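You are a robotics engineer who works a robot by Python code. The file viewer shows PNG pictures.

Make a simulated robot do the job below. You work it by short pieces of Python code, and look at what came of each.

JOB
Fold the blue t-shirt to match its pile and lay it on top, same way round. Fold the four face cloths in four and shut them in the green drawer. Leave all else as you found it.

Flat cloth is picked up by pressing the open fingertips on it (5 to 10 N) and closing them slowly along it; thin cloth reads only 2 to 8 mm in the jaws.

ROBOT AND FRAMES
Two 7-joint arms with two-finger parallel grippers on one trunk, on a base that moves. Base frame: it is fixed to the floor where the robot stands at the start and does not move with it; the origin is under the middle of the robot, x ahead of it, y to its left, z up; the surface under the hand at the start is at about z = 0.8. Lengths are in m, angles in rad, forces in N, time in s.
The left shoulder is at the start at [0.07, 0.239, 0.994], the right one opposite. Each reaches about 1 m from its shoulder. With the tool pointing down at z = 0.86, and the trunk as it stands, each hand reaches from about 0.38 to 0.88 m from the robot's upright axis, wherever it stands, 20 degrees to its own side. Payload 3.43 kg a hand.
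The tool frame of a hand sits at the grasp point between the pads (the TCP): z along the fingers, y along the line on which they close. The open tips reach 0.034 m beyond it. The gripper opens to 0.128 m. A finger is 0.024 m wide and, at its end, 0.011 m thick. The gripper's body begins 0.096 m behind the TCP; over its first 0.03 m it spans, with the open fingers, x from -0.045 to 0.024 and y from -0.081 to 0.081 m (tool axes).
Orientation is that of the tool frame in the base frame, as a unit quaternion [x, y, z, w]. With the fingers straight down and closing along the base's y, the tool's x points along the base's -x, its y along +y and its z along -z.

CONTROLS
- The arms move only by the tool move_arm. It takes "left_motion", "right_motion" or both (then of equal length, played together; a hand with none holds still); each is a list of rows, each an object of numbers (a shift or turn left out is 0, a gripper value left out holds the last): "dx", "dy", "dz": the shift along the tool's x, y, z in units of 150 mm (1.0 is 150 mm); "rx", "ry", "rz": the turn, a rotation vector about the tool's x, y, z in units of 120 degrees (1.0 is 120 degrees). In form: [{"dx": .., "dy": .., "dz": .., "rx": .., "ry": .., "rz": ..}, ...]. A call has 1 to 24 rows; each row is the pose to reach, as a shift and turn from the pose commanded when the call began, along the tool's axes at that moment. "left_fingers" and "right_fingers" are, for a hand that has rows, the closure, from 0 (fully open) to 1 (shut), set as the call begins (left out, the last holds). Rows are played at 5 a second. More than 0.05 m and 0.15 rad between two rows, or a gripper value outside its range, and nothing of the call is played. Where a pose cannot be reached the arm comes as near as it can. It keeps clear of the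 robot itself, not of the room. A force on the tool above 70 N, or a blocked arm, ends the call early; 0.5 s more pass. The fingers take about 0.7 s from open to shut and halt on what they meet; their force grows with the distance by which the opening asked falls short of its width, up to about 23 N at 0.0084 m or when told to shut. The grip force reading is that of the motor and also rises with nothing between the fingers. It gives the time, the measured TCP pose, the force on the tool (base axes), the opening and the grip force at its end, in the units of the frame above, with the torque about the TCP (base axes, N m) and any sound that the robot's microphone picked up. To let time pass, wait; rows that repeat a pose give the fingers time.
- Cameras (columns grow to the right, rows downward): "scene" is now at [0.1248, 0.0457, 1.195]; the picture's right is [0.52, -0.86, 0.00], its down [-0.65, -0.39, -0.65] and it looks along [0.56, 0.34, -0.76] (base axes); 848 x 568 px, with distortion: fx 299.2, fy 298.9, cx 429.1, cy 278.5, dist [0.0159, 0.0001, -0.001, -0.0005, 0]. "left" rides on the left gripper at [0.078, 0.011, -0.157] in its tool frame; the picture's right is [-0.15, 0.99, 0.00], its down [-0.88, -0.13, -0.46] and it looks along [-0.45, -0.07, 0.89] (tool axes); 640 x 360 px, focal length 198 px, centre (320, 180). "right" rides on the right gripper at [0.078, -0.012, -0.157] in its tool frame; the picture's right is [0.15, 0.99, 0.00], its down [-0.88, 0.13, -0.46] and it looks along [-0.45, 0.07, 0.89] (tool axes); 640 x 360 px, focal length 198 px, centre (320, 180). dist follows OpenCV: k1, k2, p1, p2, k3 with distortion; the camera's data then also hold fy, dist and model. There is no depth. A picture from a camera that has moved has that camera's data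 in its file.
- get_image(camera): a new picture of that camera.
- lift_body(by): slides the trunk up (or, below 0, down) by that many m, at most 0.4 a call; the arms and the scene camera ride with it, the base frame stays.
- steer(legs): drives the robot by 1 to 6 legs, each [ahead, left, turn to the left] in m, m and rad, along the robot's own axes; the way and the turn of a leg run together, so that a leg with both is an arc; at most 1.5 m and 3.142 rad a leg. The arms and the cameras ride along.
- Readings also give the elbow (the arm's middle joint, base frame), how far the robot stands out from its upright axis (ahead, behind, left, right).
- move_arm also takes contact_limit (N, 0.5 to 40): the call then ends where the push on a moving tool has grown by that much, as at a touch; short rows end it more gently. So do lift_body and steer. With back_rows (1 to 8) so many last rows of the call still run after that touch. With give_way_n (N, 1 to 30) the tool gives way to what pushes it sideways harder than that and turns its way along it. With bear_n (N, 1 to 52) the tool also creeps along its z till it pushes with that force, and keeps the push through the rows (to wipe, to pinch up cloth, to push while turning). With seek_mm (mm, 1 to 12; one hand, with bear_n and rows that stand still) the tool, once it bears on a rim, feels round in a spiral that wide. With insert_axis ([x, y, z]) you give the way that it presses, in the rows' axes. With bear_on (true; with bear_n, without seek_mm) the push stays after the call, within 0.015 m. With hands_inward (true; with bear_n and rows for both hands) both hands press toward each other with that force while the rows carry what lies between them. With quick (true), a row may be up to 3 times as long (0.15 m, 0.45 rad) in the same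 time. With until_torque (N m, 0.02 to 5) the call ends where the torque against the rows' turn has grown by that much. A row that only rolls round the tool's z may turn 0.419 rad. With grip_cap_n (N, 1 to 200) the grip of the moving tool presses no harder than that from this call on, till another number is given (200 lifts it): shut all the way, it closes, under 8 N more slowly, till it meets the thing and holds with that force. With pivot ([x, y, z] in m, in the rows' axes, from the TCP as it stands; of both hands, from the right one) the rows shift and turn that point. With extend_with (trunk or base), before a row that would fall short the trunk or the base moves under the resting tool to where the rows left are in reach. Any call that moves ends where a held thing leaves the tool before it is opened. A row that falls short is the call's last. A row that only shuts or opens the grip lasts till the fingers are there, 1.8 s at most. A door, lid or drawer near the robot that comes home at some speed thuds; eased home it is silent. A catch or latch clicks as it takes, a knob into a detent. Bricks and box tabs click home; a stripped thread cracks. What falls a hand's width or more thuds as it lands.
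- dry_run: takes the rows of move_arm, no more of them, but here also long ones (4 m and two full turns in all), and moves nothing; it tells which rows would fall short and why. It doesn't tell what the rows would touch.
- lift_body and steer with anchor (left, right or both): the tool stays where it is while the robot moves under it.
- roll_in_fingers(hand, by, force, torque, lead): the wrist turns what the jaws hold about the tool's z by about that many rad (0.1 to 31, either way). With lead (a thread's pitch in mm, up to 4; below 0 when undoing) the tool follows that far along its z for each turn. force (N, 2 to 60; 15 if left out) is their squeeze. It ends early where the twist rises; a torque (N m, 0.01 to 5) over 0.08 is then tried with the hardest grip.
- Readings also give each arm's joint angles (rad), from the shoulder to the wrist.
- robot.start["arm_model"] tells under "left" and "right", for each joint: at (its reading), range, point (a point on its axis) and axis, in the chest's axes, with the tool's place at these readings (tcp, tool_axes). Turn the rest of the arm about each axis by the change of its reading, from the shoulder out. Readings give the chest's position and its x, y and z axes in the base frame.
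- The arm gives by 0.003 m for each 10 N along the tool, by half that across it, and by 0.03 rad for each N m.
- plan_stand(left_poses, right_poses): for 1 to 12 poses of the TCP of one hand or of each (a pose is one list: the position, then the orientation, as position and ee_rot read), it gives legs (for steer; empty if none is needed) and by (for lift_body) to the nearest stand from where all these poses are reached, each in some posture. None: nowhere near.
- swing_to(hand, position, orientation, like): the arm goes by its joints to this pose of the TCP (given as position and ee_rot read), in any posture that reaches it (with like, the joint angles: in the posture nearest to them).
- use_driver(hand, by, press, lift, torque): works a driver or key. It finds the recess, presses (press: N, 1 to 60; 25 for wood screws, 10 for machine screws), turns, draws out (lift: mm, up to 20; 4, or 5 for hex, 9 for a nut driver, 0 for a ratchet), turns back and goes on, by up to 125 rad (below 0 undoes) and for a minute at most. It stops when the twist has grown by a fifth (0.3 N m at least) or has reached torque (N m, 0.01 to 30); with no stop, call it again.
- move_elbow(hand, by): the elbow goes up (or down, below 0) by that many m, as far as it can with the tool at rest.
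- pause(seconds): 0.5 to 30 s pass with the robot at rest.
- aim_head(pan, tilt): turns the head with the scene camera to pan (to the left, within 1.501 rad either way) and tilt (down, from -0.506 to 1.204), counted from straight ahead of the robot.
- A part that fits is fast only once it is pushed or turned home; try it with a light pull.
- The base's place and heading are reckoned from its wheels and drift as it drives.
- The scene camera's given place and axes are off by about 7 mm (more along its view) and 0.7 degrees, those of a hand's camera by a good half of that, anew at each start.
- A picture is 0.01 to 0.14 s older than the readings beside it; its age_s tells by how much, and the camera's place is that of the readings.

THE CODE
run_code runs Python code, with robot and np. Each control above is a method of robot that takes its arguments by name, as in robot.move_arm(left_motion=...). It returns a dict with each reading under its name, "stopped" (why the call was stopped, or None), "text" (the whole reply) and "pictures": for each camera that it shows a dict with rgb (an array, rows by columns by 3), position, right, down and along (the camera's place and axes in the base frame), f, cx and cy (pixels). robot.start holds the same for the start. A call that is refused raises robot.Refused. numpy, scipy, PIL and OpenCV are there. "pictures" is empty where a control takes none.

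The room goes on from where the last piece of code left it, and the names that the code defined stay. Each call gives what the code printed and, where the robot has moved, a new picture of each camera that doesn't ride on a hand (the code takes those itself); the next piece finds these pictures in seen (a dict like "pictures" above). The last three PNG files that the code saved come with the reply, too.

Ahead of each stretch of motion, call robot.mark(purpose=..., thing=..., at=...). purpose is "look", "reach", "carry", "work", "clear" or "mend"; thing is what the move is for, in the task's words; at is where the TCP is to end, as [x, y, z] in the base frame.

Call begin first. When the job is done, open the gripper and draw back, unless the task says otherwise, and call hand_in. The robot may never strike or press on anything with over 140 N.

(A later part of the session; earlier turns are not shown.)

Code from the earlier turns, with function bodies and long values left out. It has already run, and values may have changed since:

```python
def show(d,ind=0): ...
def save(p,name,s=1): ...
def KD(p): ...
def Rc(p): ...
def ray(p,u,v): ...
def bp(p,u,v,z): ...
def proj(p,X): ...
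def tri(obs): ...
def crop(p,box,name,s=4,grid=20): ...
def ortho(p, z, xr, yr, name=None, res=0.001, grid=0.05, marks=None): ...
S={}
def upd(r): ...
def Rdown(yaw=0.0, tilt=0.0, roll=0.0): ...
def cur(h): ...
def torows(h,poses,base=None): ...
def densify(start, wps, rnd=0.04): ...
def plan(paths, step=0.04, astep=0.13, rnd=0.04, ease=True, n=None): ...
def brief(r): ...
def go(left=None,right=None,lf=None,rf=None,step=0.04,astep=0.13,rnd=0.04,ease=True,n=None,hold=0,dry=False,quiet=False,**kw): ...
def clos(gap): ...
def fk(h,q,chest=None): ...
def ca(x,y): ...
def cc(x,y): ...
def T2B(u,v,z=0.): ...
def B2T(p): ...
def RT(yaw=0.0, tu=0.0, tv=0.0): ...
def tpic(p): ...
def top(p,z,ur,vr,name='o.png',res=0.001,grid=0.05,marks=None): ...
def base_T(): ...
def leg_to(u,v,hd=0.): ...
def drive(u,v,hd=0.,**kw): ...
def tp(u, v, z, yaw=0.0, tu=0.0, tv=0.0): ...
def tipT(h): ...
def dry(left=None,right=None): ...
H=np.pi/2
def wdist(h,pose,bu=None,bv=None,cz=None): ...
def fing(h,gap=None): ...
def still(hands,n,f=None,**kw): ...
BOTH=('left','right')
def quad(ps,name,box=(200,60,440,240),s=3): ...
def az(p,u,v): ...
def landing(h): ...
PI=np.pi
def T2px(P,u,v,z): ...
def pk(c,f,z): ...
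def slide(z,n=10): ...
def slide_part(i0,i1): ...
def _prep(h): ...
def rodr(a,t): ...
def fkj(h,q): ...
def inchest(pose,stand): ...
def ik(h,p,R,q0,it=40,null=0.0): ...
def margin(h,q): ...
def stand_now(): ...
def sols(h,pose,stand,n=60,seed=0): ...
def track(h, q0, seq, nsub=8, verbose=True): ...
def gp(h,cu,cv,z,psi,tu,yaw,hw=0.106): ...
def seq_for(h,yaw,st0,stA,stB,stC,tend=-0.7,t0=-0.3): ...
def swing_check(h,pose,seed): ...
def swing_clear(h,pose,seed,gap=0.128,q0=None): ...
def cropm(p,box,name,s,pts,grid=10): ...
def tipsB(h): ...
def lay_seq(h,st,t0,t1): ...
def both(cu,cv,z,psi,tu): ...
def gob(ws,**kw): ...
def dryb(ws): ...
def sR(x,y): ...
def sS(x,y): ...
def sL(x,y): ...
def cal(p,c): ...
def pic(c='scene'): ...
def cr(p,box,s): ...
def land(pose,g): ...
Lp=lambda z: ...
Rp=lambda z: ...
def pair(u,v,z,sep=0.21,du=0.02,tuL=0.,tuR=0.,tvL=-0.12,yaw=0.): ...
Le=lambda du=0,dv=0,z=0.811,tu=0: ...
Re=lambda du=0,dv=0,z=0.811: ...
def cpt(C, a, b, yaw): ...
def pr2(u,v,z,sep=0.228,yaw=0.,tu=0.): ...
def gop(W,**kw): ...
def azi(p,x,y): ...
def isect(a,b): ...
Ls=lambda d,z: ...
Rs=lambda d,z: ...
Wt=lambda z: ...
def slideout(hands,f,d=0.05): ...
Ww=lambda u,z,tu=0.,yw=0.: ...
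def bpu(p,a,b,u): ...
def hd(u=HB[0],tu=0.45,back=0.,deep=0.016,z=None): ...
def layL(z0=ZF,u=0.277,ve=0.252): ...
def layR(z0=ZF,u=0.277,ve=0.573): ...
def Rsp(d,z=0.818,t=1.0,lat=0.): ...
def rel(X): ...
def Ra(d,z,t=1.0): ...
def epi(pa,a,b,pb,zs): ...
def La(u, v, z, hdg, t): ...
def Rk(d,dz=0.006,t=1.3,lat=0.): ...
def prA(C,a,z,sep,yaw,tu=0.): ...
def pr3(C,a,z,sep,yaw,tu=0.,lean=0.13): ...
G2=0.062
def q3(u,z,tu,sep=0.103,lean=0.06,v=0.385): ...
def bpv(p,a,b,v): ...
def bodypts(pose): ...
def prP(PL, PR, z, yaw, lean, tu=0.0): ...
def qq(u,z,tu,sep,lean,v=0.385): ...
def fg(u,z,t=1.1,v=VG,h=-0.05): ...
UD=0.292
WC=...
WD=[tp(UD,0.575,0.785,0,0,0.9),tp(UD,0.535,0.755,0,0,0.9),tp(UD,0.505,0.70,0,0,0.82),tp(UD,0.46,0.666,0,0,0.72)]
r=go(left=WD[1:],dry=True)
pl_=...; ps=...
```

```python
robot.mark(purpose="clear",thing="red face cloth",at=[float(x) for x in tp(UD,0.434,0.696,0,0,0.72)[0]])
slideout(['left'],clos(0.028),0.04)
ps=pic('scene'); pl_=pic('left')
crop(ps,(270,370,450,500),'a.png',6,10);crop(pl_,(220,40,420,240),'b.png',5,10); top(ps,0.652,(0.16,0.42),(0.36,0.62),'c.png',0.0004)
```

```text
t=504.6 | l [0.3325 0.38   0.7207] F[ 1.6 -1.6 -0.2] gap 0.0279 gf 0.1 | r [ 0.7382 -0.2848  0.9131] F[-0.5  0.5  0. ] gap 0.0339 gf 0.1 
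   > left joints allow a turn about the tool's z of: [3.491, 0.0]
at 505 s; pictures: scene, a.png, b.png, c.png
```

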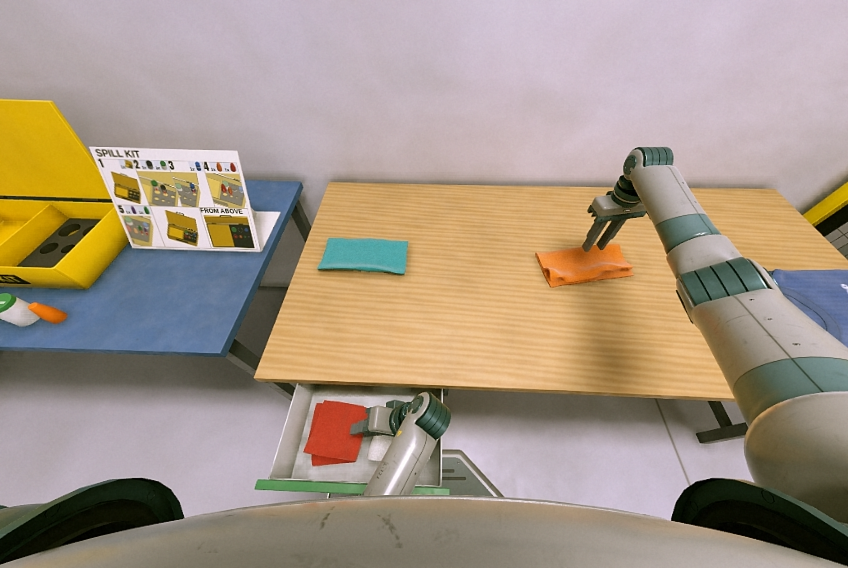

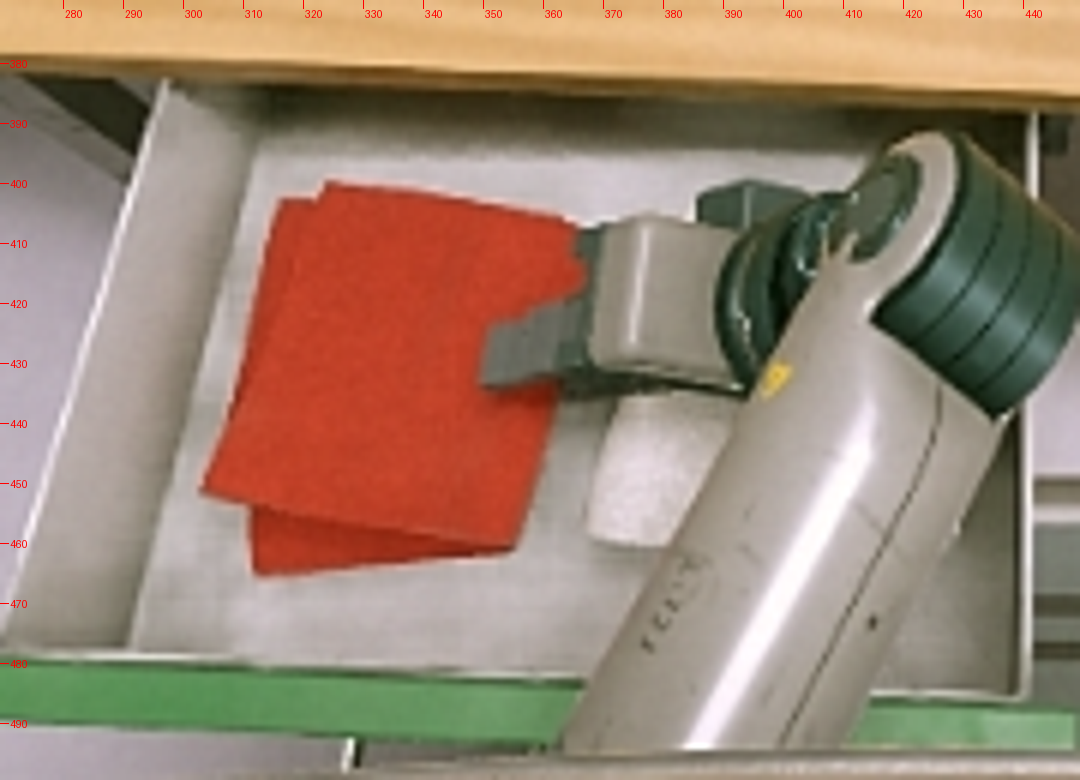

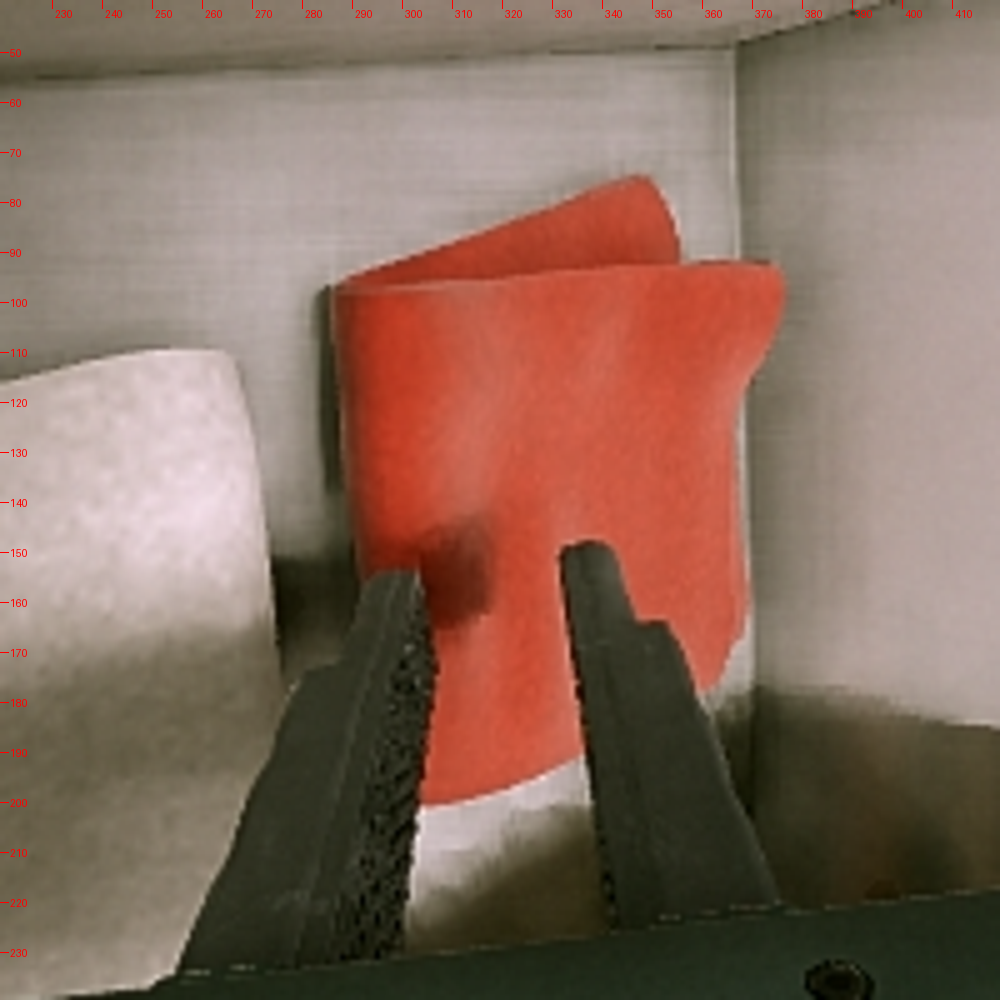

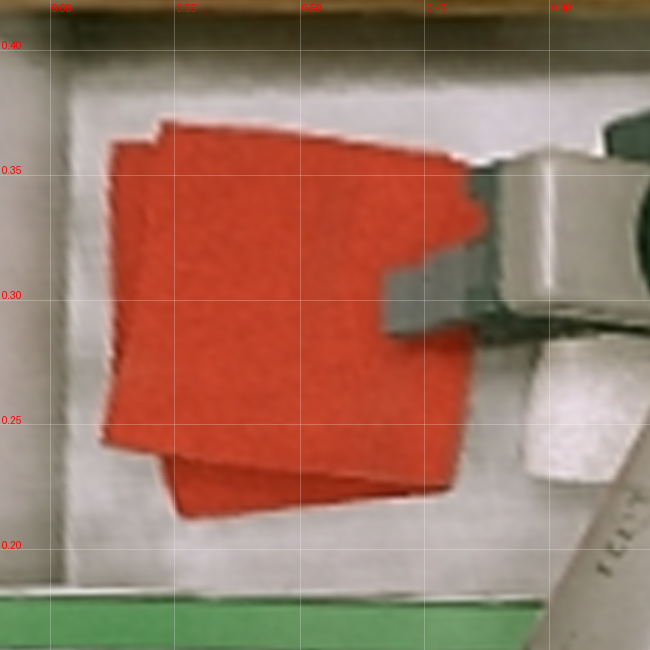

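```python
CO=(0.759,-0.215); YO=0.167; CT=(0.787,0.478); YT=-0.03
WL=[tp(0.295,0.43,0.79,0,0,0.6),tp(0.36,0.45,0.872,0,0.05,0.35),tp(0.55,0.47,0.90,YT,0.05,0.1)]
WL2=[tp(0.75,0.478,0.885,YT),tp(*CT,0.85,YT)]
WR2=[tp(*CO,0.87,-2*PI+YO),tp(*CO,0.85,-2*PI+YO)]
r=go(left=WL+WL2,dry=True)
TT=(0.585,0.40); TO=(0.63,0.0)
SL=[tp(*CT,0.808,YT),tp(*TT,0.808,-H)]; SRr=[tp(*CO,0.808,-2*PI+YO),tp(*TO,0.808,-3*H)]
r=go(left=WL+WL2+SL,right=[cur('right')]*3+WR2+SRr,dry=True)
```

```text
dry 18 rows: left hand would fall short: row 3, 4, 5, 6, 7, 8, 9, 10, 11, 12, 13, 14, 15, 16, 17, 18 (row 3: the arm would meet the robot's body; short by 0.015 m and 0.017 rad; another posture of the arm reaches the last pose; with extend_with the robot looks for a place from which the rows are in reach)
dry 30 rows: left hand would fall short: row 3, 4, 5, 6, 7, 8, 9, 10, 11, 12, 13, 14, 15, 16, 17 (row 3: the arm would meet the robot's body; short by 0.02 m and 0.035 rad; another posture of the arm reaches the last pose; with extend_with the robot looks for a place from which the rows are in reach)
at 505 s; pictures: scene
```

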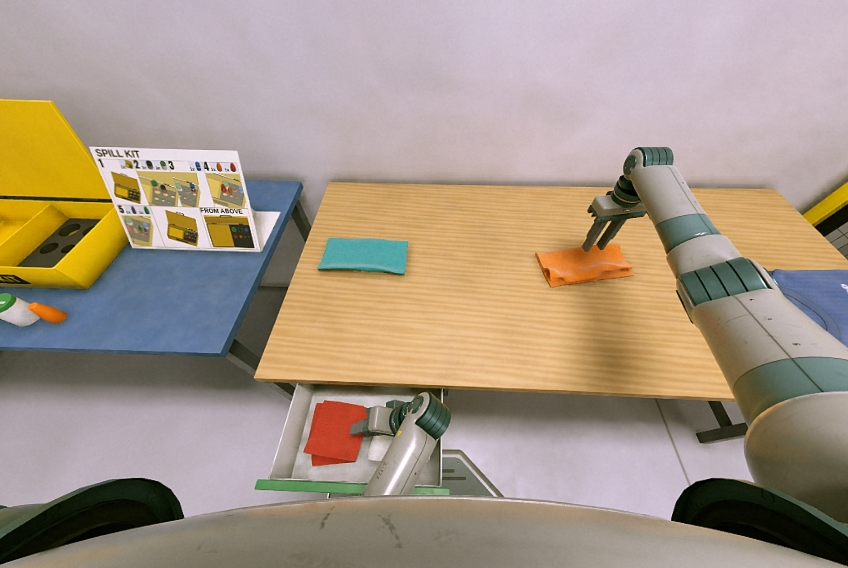

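```python
for WL in([tp(0.30,0.47,0.76,0,0,0.55),tp(0.345,0.51,0.85,0,-0.05,0.3),tp(0.55,0.50,0.90,YT,0.05,0.05)],
          [tp(0.30,0.46,0.75,0,-0.05,0.45),tp(0.335,0.50,0.84,0,-0.15,0.1),tp(0.55,0.50,0.90,YT,0.0,0.0)],
          [tp(0.30,0.49,0.76,0,0,0.65),tp(0.345,0.56,0.86,0,0,0.55),tp(0.55,0.53,0.90,YT,0.05,0.2)]):
    r=go(left=WL+WL2,dry=True)
```

```text
dry 18 rows: left hand would fall short: row 5, 6, 7, 8, 9, 10, 11, 12, 13, 14, 15, 16, 17, 18 (row 5: the arm would meet the robot's body; short by 0.041 m and 0.087 rad; another posture of the arm reaches the last pose; with extend_with the robot looks for a place from which the rows are in reach)
dry 18 rows: left hand would fall short: row 4, 5, 6, 7, 8, 9, 10, 11, 12, 13, 14, 15, 16, 17, 18 (row 4: the arm would meet the robot's body; short by 0.021 m and 0.07 rad; another posture of the arm reaches the last pose; with extend_with the robot looks for a place from which the rows are in reach)
dry 18 rows: left hand would fall short: row 6, 7, 8, 9, 10, 11, 12, 13, 14, 15, 16, 17, 18 (row 6: the arm would meet the robot's body; short by 0.016 m and 0.017 rad; another posture of the arm reaches the last pose; with extend_with the robot looks for a place from which the rows are in reach)
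at 505 s; pictures: scene
```

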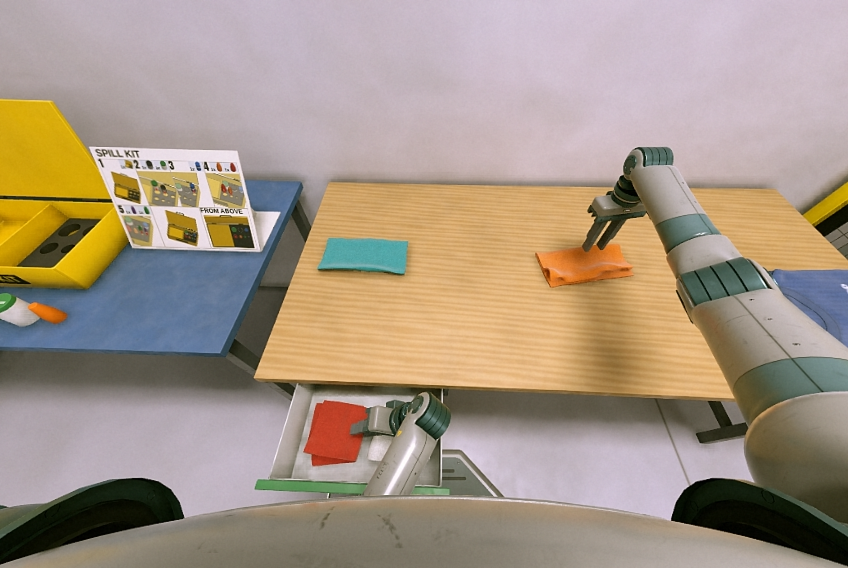

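```python
print(S['left_joint angles'],[ (j['range']) for j in robot.start['arm_model']['left']['joints']] if 'joints' in robot.start['arm_model']['left'] else robot.start['arm_model']['left'].keys())
cands=[[tp(0.30,0.43,0.735,0,0,0.3),tp(0.30,0.41,0.775,0,0,-0.4),tp(0.35,0.42,0.855,0,0.1,-0.45),tp(0.55,0.47,0.90,YT,0.05,-0.1)],
       [tp(0.30,0.50,0.76,0,0,0.75),tp(0.33,0.60,0.85,0,0.1,0.75),tp(0.5,0.58,0.88,YT,0.1,0.4)],
       [tp(0.31,0.47,0.76,0,0.1,0.6),tp(0.36,0.50,0.84,0,0.4,0.4),tp(0.55,0.50,0.88,YT,0.3,0.1)],
       [tp(0.31,0.46,0.75,0,0.1,0.45),tp(0.355,0.47,0.83,0,0.4,0.0),tp(0.55,0.48,0.87,YT,0.3,-0.1)],
       [tp(0.31,0.48,0.76,-0.2,0.1,0.7),tp(0.36,0.55,0.84,-0.3,0.3,0.7),tp(0.55,0.52,0.88,YT,0.3,0.3)]]
for WL in cands: r=go(left=WL+WL2,dry=True)
```

```text
[-0.295, -0.108, -0.552, 1.742, -0.902, -1.862, 0.4] dict_keys(['at', 'range', 'point', 'axis', 'slides', 'tcp', 'tool_axes'])
dry 24 rows: every row is in reach
dry 19 rows: left hand would fall short: row 11, 12, 13, 14, 15, 16, 17, 18, 19 (row 11: the arm would meet the robot's body; short by 0.033 m and 0.052 rad; another posture of the arm reaches the last pose; with extend_with the robot looks for a place from which the rows are in reach)
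dry 18 rows: every row is in reach
dry 19 rows: every row is in reach
dry 18 rows: every row is in reach
at 505 s; pictures: scene
```

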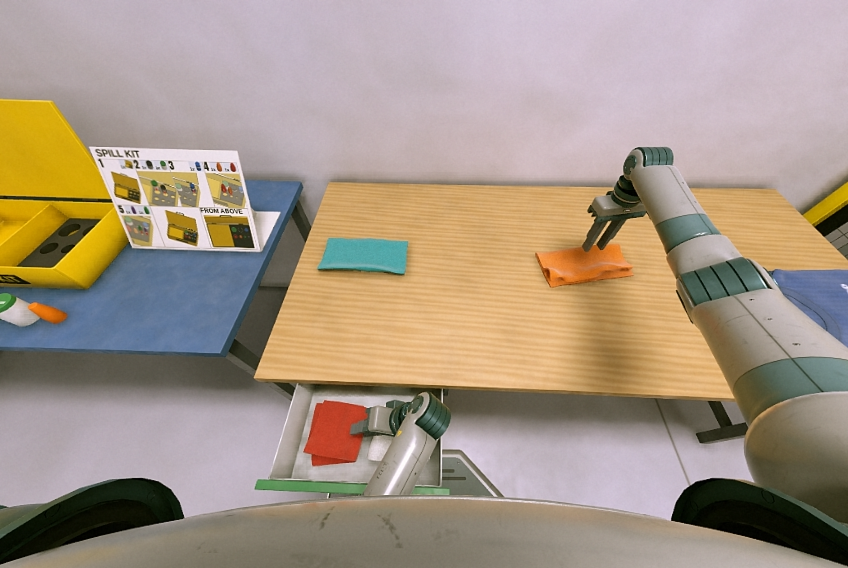

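```python
WL=[tp(0.31,0.47,0.765,0,0.1,0.6),tp(0.355,0.50,0.85,0,0.4,0.4),tp(0.55,0.50,0.885,YT,0.3,0.1)]
r=go(left=WL+WL2+SL,right=[cur('right')]*3+WR2+SRr,dry=True)
if 'every row' in r['text']:
    robot.mark(purpose="reach",thing="teal and orange face cloths",at=[float(x) for x in SL[0][0]])
    go(left=WL,ease=False)
    go(left=WL2,right=WR2,lf=clos(0.11),rf=clos(0.11))
    ps=pic('scene'); pl_=pic('left'); pr_=pic('right')
    top(pl_,0.806,(0.66,0.92),(0.30,0.66),'b.png',0.0004,marks=land(SL[0],0.11)); top(pr_,0.806,(0.62,0.90),(-0.40,-0.02),'c.png',0.0004,marks=land(SRr[0],0.11))
```

```text
dry 31 rows: every row is in reach
t=507.2 | l [0.5863 0.4414 0.9179] F[ 0.7 -0.5 -0.4] gap 0.0279 gf 0.2 | r [ 0.7377 -0.2849  0.9134] F[-0.4  0.5 -0.3] gap 0.0339 gf 0.1 
   > left joints allow a turn about the tool's z of: [4.887, -0.349]
t=510.0 | l [0.831  0.3978 0.8848] F[0.4 0.7 0.4] gap 0.1101 gf 0.0 | r [ 0.7345 -0.2895  0.8834] F[-0.3  0.1 -0.1] gap 0.1101 gf 0.0 
   > left joints allow a turn about the tool's z of: [3.316, -3.316]
   > right joints allow a turn about the tool's z of: [3.665, -2.967]
at 510 s; pictures: scene, b.png, c.png
```

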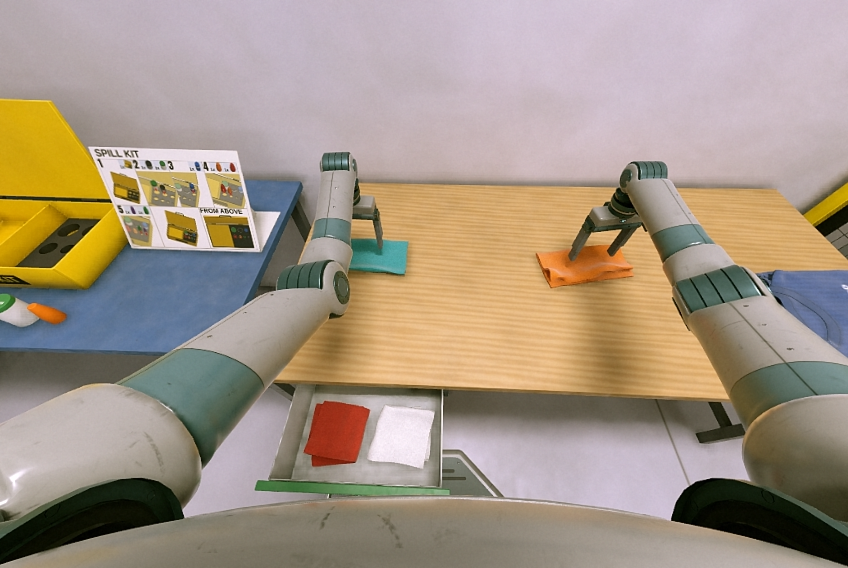

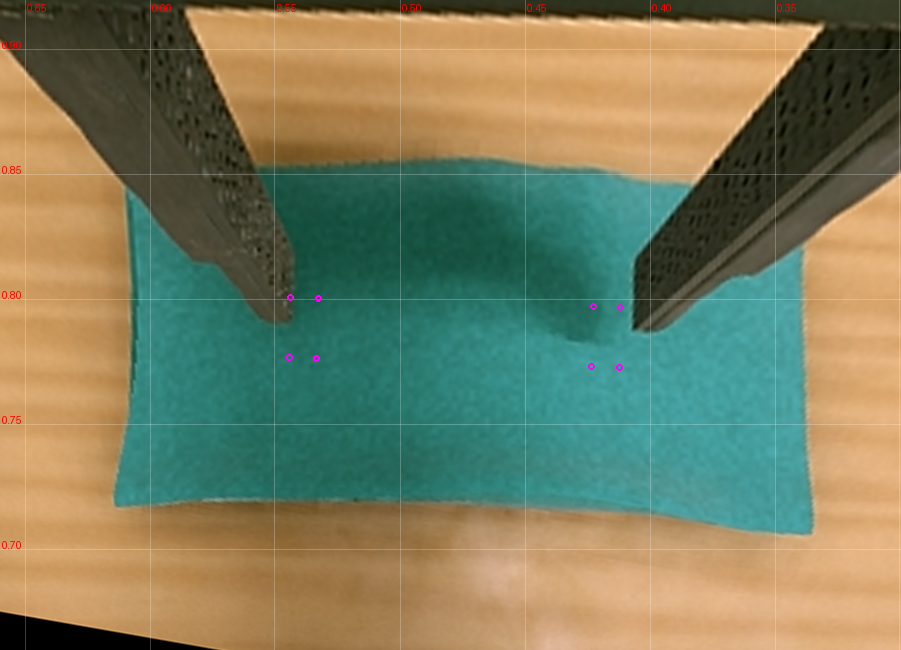

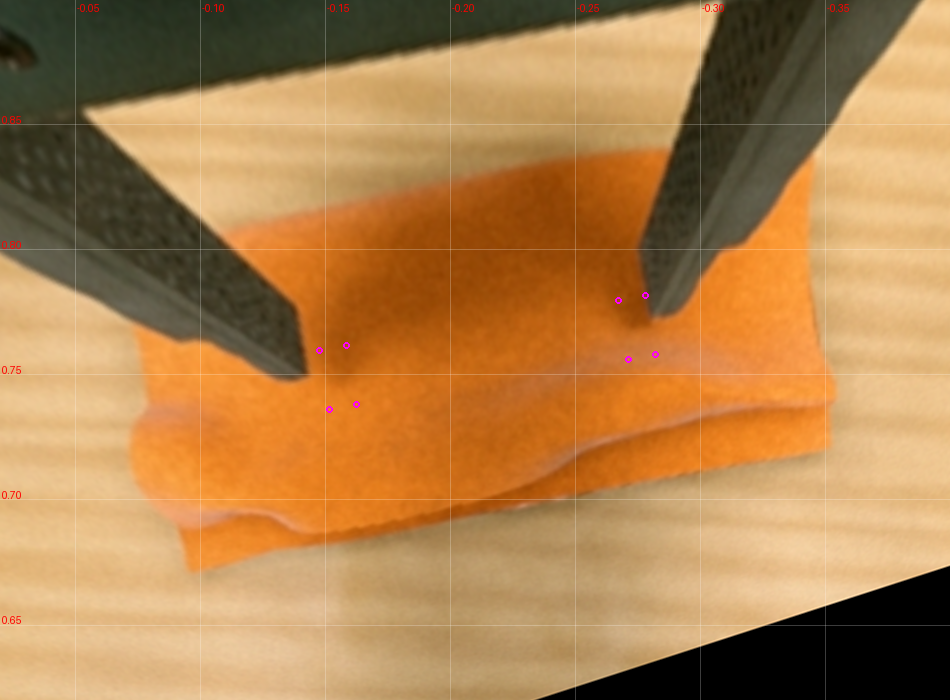

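```python
CT=(0.785,0.475)
go(left=[tp(*CT,0.81,YT)],right=[tp(*CO,0.81,-2*PI+YO)],step=0.018)
robot.mark(purpose="work",thing="teal and orange face cloths",at=[float(x) for x in SL[1][0]])
still(BOTH,2,bear_n=4.5)
zl,zr=tipT('left')[2],tipT('right')[2]; print(zl,zr)
go(left=[tp(*TT,zl,-H)],right=[tp(*TO,zr,-3*H)],step=0.022,astep=0.11,bear_n=4.5)
print(tipT('left'),tipT('right'))
ps=pic('scene'); pl_=pic('left'); pr_=pic('right')
top(ps,0.806,(0.40,0.82),(-0.15,0.55),'a.png',0.0007); top(pl_,0.806,(0.42,0.76),(0.26,0.54),'b.png',0.0005); top(pr_,0.806,(0.46,0.80),(-0.14,0.14),'c.png',0.0005)
```

```text
t=512.1 | l [0.8276 0.3938 0.844 ] F[0.7 0.7 1.1] gap 0.1101 gf 0.1 | r [ 0.7341 -0.2892  0.8441] F[-0.9  0.   0.6] gap 0.1101 gf 0.0 
   > left joints allow a turn about the tool's z of: [3.142, -3.316]
   > right joints allow a turn about the tool's z of: [3.491, -2.793]
t=512.9 | l [0.8279 0.3939 0.8434] F[0.1 0.5 2.5] gap 0.1101 gf 0.0 | r [ 0.7338 -0.2892  0.8426] F[-0.2  0.3  2.9] gap 0.1101 gf 0.3 
   > left joints allow a turn about the tool's z of: [3.142, -3.316]
   > right joints allow a turn about the tool's z of: [3.491, -2.793]
0.8094002719717149 0.8086000680618682
t=516.7 | l [0.6214 0.3404 0.842 ] F[2.8 1.4 5. ] gap 0.1101 gf 0.2 | r [ 0.6263 -0.0642  0.8415] F[ 0.8 -2.1  4.5] gap 0.1101 gf 0.1 
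   > left joints allow a turn about the tool's z of: [2.443, -0.698]
   > right joints allow a turn about the tool's z of: [4.712, -2.269]
[0.5845 0.4008 0.808 ] [ 0.6297 -0.0012  0.8075]
at 517 s; pictures: scene, a.png, b.png, c.png
```

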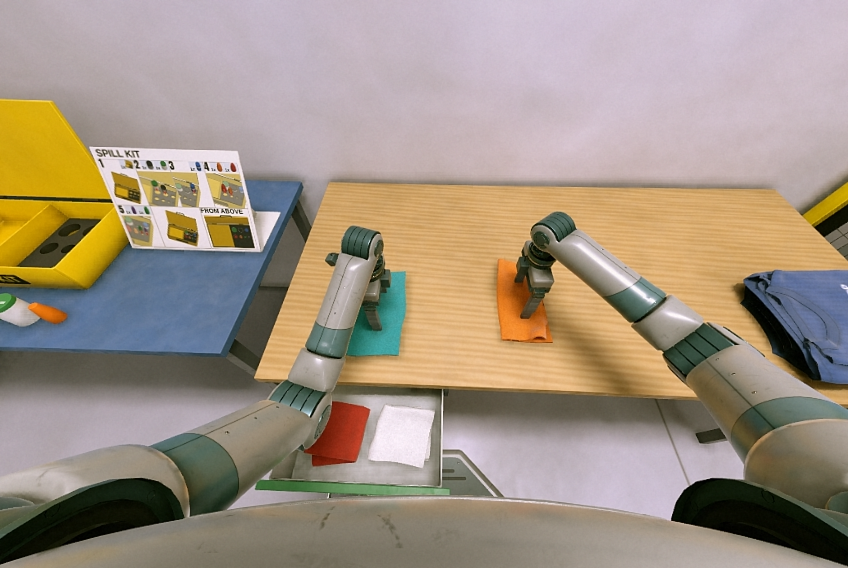

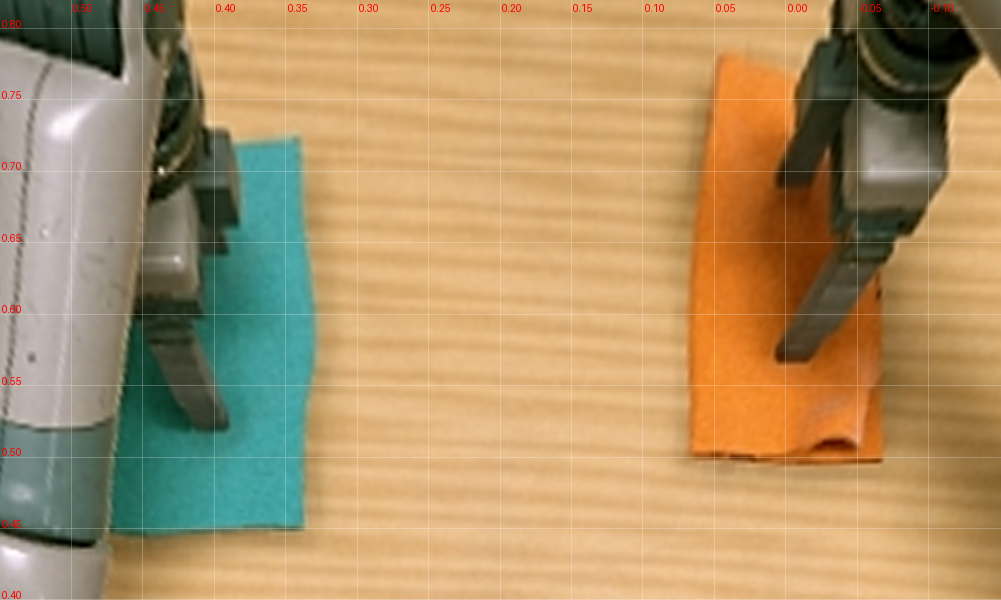

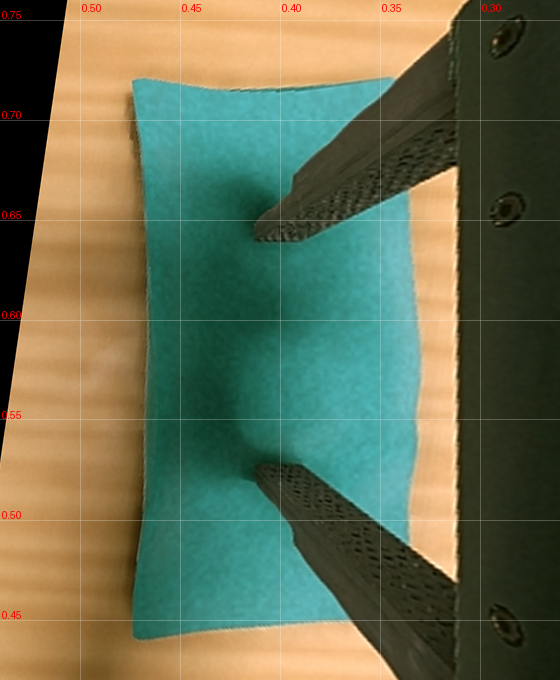

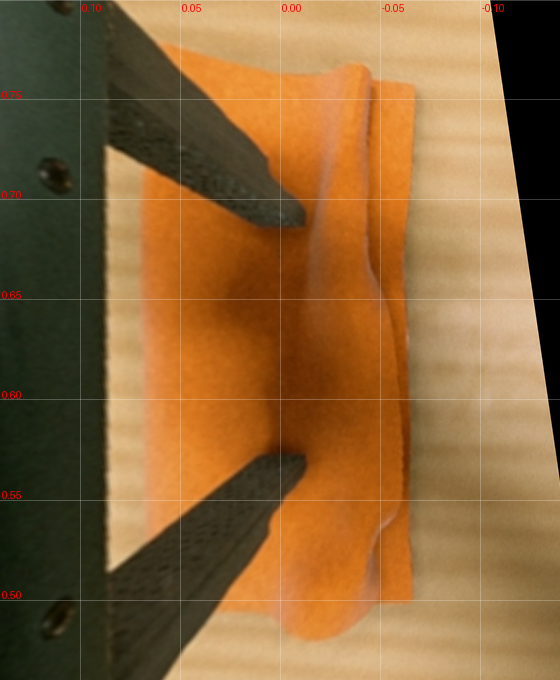

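```python
C2=(0.583,0.3985); Y2=0.005; SEP=0.097; LEAN=0.11
A3=pr3(C2,0,0.81,SEP,Y2,0,LEAN)
robot.mark(purpose="reach",thing="teal face cloth",at=[float(x) for x in A3[0][0]])
go(left=[tp(0.585,0.405,0.845,-H,0,-0.02)],right=[tp(0.628,0.008,0.85,-3*H,0,0.02)],ease=False,step=0.025,quiet=True)
W=[(tp(0.584,0.435,0.855,-H,0,-0.08),tp(0.60,0.22,0.875,-3*H,0,0.08)),pr3(C2,0,0.845,SEP,Y2,0,LEAN)]
gop(W,lf=clos(G2),rf=clos(G2))
ps=pic('scene'); pl_=pic('left'); pr_=pic('right')
mk=land(A3[0],G2)+land(A3[1],G2)
top(pl_,0.806,(0.41,0.76),(0.26,0.54),'b.png',0.0004,marks=mk); top(pr_,0.806,(0.41,0.76),(0.26,0.54),'c.png',0.0004,marks=mk)
```

```text
t=521.8 | l [0.6263 0.39   0.8795] F[0.1 0.4 0.2] gap 0.0621 gf 0.1 | r [0.6162 0.2859 0.8797] F[-0.5  0.1 -0.8] gap 0.0618 gf 0.1 
   > left joints allow a turn about the tool's z of: [2.443, -4.014]
   > right joints allow a turn about the tool's z of: [1.92, -2.793]
at 522 s; pictures: scene, b.png, c.png
```

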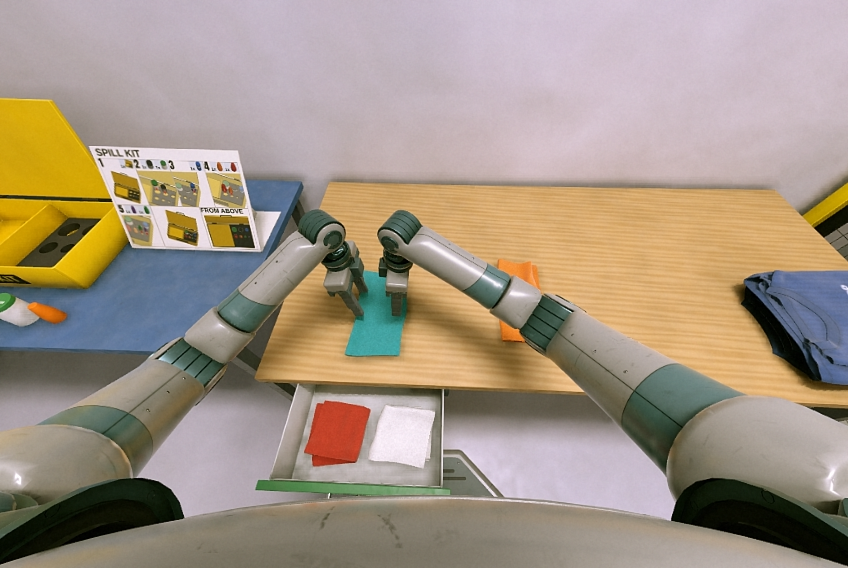

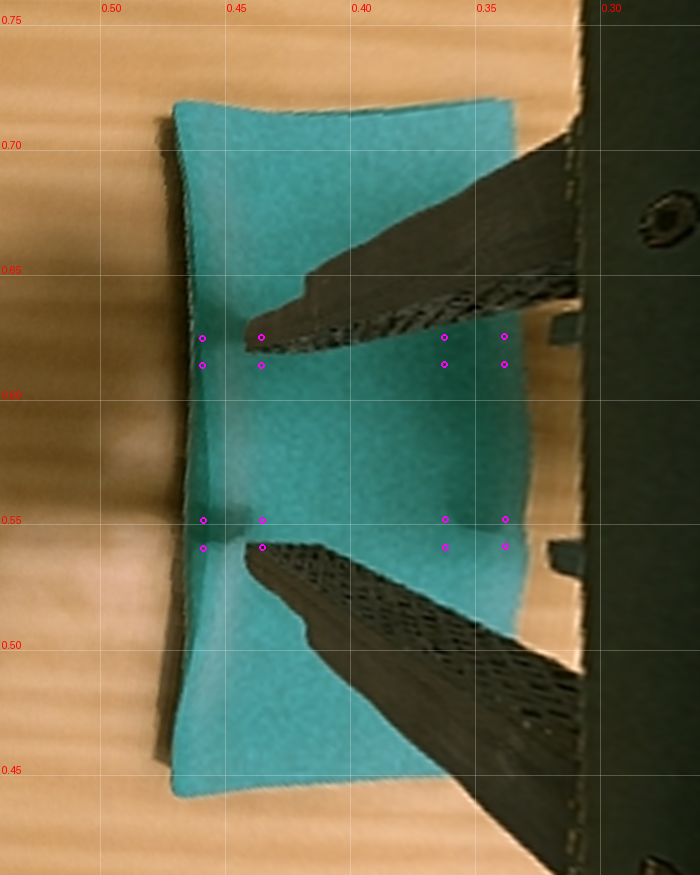

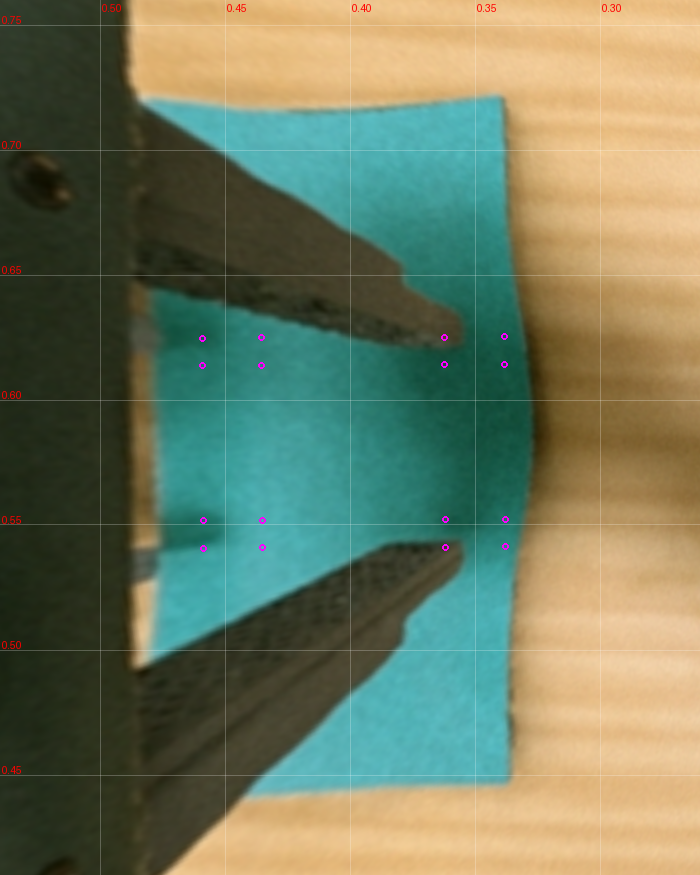

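```python
C2=(0.583,0.399); SEP=0.098
gop([pr3(C2,0,0.811,SEP,Y2,0,LEAN)],step=0.015)
robot.mark(purpose="work",thing="teal face cloth",at=[float(x) for x in pr3(C2,0,0.808,SEP,Y2,0,LEAN)[0][0]])
still(BOTH,3,bear_n=8)
print(tipT('left'),tipT('right'))
still(BOTH,5,f=1.0,bear_n=8,grip_cap_n=7)
print(tipT('left'),tipT('right'))
ps=pic('scene'); pl_=pic('left'); pr_=pic('right')
crop(ps,(310,250,450,380),'a.png',6,20);crop(pl_,(200,90,440,220),'b.png',5,20); crop(pr_,(200,90,440,220),'c.png',5,20)
```

```text
t=523.1 | l [0.6243 0.3911 0.8452] F[-0.4  0.4  3.5] gap 0.0618 gf 0.1 | r [0.6149 0.2861 0.8447] F[-0.8  0.1  0. ] gap 0.0618 gf 0.1 
   > left joints allow a turn about the tool's z of: [2.443, -4.363]
   > right joints allow a turn about the tool's z of: [1.92, -2.793]
t=524.0 | l [0.624  0.391  0.8443] F[-0.2  1.   5.6] gap 0.0618 gf 0.1 | r [0.615  0.2868 0.8399] F[-1.  -1.8  7.6] gap 0.0618 gf 0.2 
   > left joints allow a turn about the tool's z of: [2.443, -4.363]
   > right joints allow a turn about the tool's z of: [1.92, -2.793]
[0.5819 0.4475 0.8105] [0.5834 0.3505 0.8061]
t=529.1 | l [0.625  0.39   0.8423] F[ 1.7 -0.5  7. ] gap 0.0210 gf 6.1 | r [0.6157 0.2875 0.8411] F[-0.2  0.7  8.5] gap 0.0210 gf 5.3 
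   > left joints allow a turn about the tool's z of: [2.443, -4.538]
   > right joints allow a turn about the tool's z of: [1.92, -2.793]
[0.5831 0.4466 0.8085] [0.5841 0.3514 0.8073]
at 529 s; pictures: scene, a.png, b.png, c.png
```

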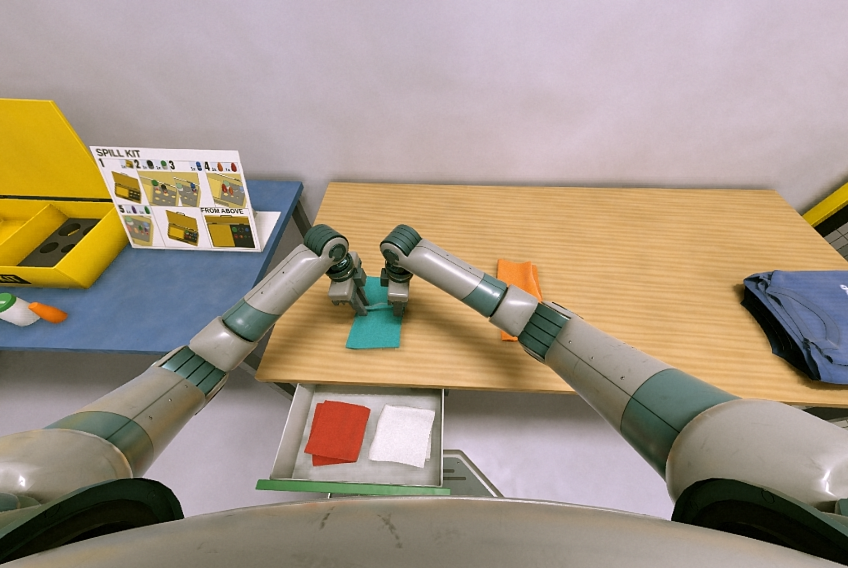

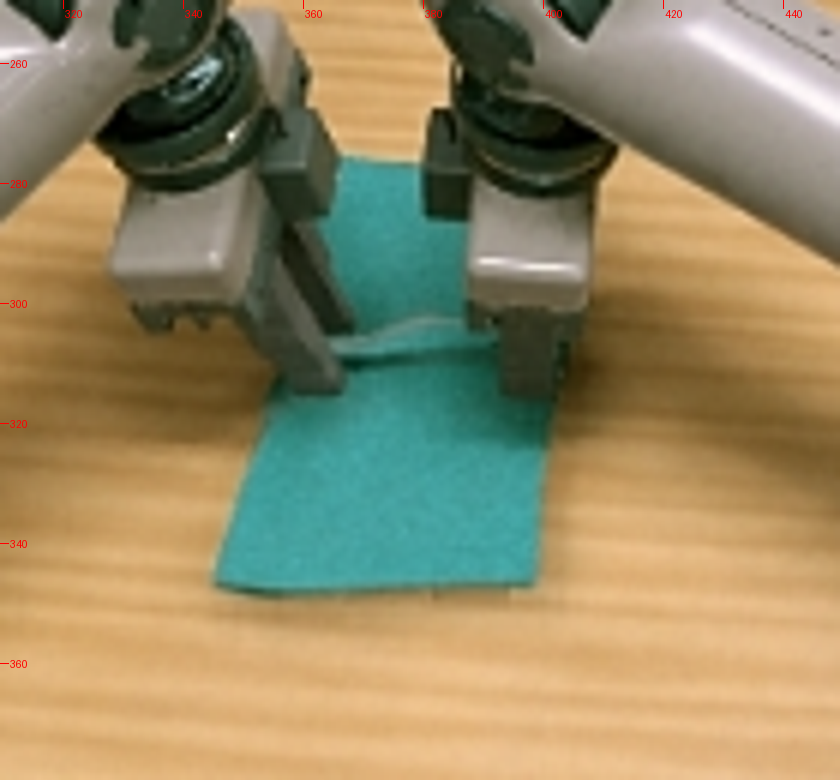

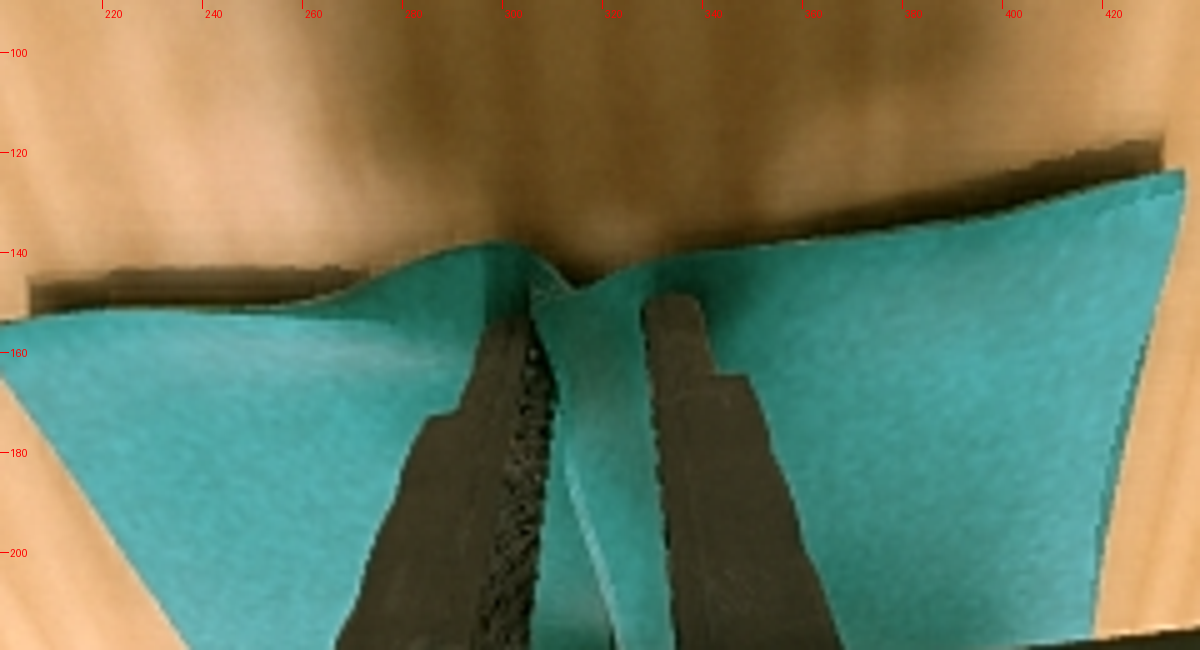

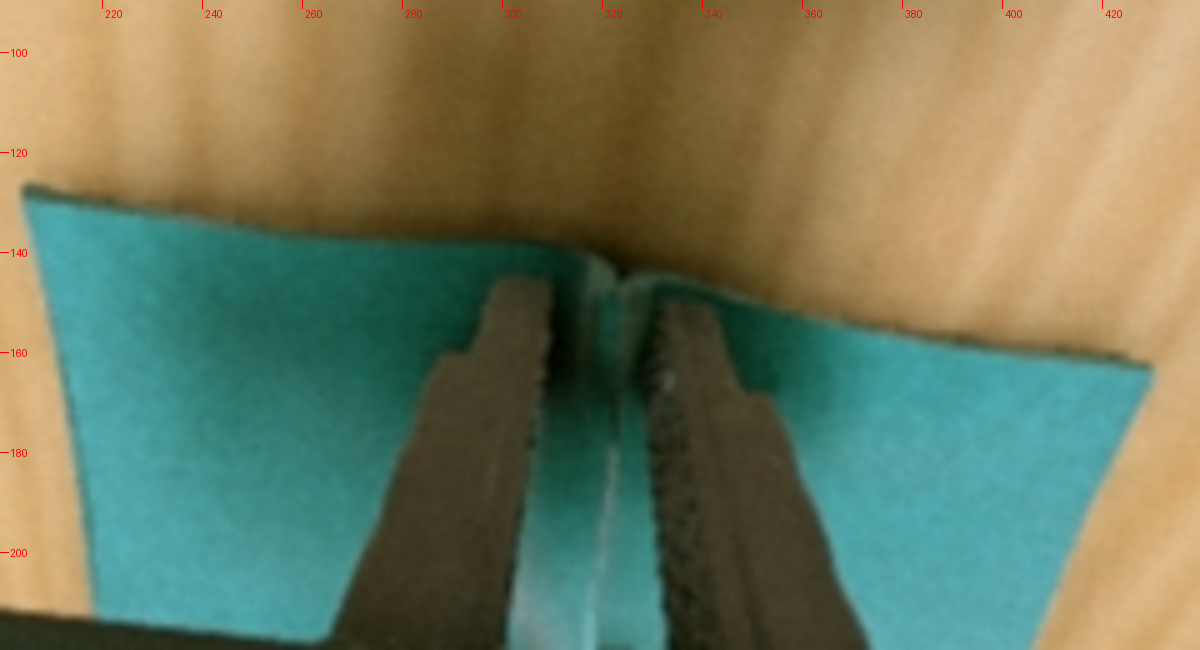

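```python
still(BOTH,3,f=1.0,bear_n=8,grip_cap_n=200)
pl_=pic('left'); pr_=pic('right')
crop(pl_,(270,120,370,200),'b.png',9,10); crop(pr_,(270,120,370,200),'c.png',9,10)
```

```text
t=530.2 | l [0.6249 0.3899 0.8425] F[0.9 0.  8.6] gap 0.0132 gf 19.9 | r [0.6146 0.289  0.8423] F[-2.1  2.5  8.3] gap 0.0093 gf 23.2 
   > left joints allow a turn about the tool's z of: [2.443, -4.538]
   > right joints allow a turn about the tool's z of: [1.92, -2.793]
at 530 s; pictures: scene, b.png, c.png
```

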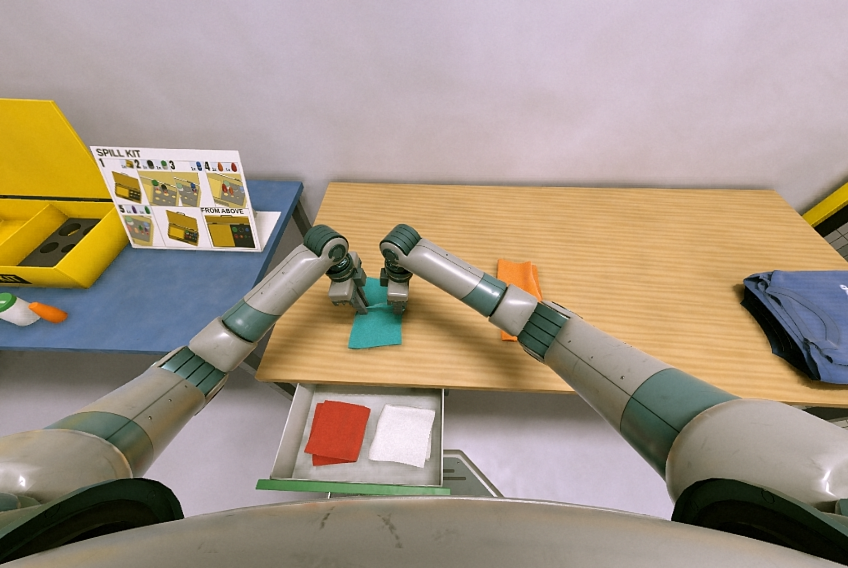

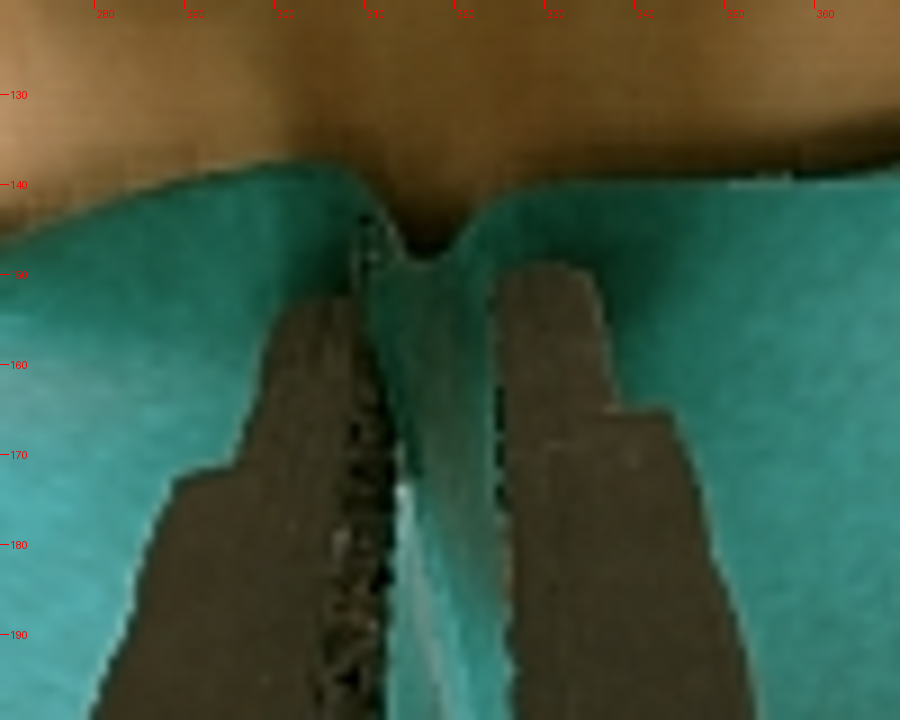

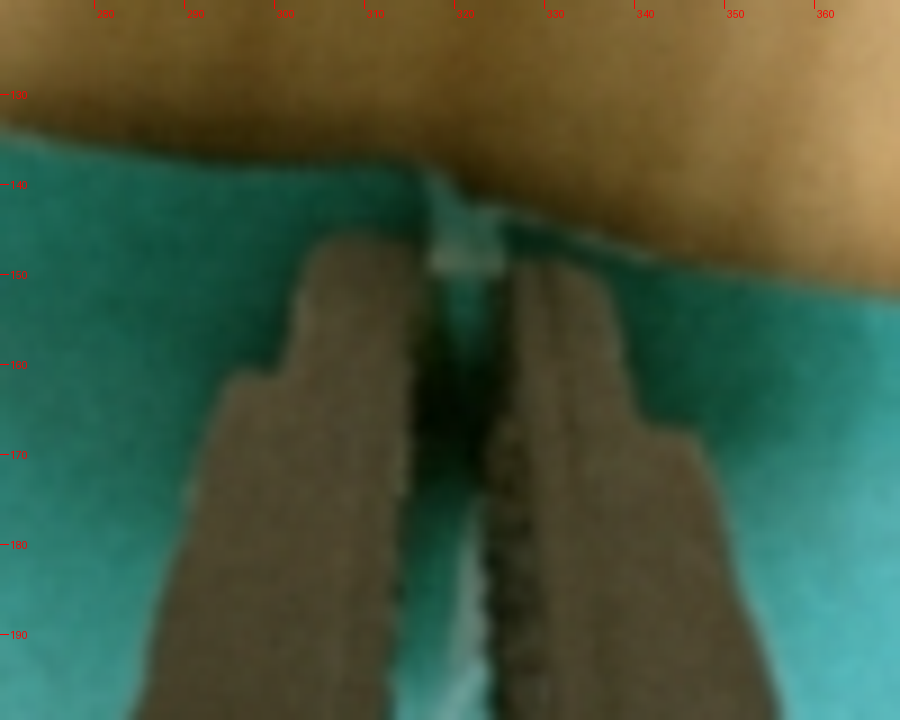

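```python
a,b=tipT('left'),tipT('right'); CR=(a[:2]+b[:2])/2; SR=np.linalg.norm(a[:2]-b[:2]); print(CR,SR)
WA=[pr3(CR,0,0.87,SR+0.001,Y2,0,LEAN),pr3(CR+[0.003,-0.003],0,0.948,SR+0.003,0,0.1,0.10),qq(0.585,0.94,0.5,SR+0.005,0.09,0.39)]
WB=[qq(0.555,0.92,0.65,SR+0.005,0.09),qq(0.50,0.898,0.72,SR+0.005,0.09),qq(0.44,0.868,0.8,SR+0.005,0.09),qq(0.363,0.822,0.9,SR+0.005,0.09)]
r=gop(WA+WB,dry=True)
if 'every row' in r['text']:
    robot.mark(purpose="work",thing="teal face cloth",at=[float(x) for x in WB[-1][0][0]])
    gop(WA,lf=1,rf=1,step=0.027)
    ps=pic('scene'); pl_=pic('left'); pr_=pic('right')
    crop(ps,(300,230,460,370),'a.png',6,20);crop(pl_,(220,60,420,220),'b.png',5,20); crop(pr_,(220,60,420,220),'c.png',5,20)
```

```text
[0.5828 0.3996] 0.09342664427458387
dry 15 rows: every row is in reach
t=532.9 | l [0.6109 0.3821 0.9666] F[ 0.2 -2.5 -0.3] gap 0.0069 gf 13.1 | r [0.5997 0.2786 0.9657] F[ 0.2  3.6 -1.5] gap 0.0090 gf 22.0 
   > left joints allow a turn about the tool's z of: [3.491, -3.316]
   > right joints allow a turn about the tool's z of: [2.094, -4.014]
at 534 s; pictures: scene, a.png, b.png, c.png
```

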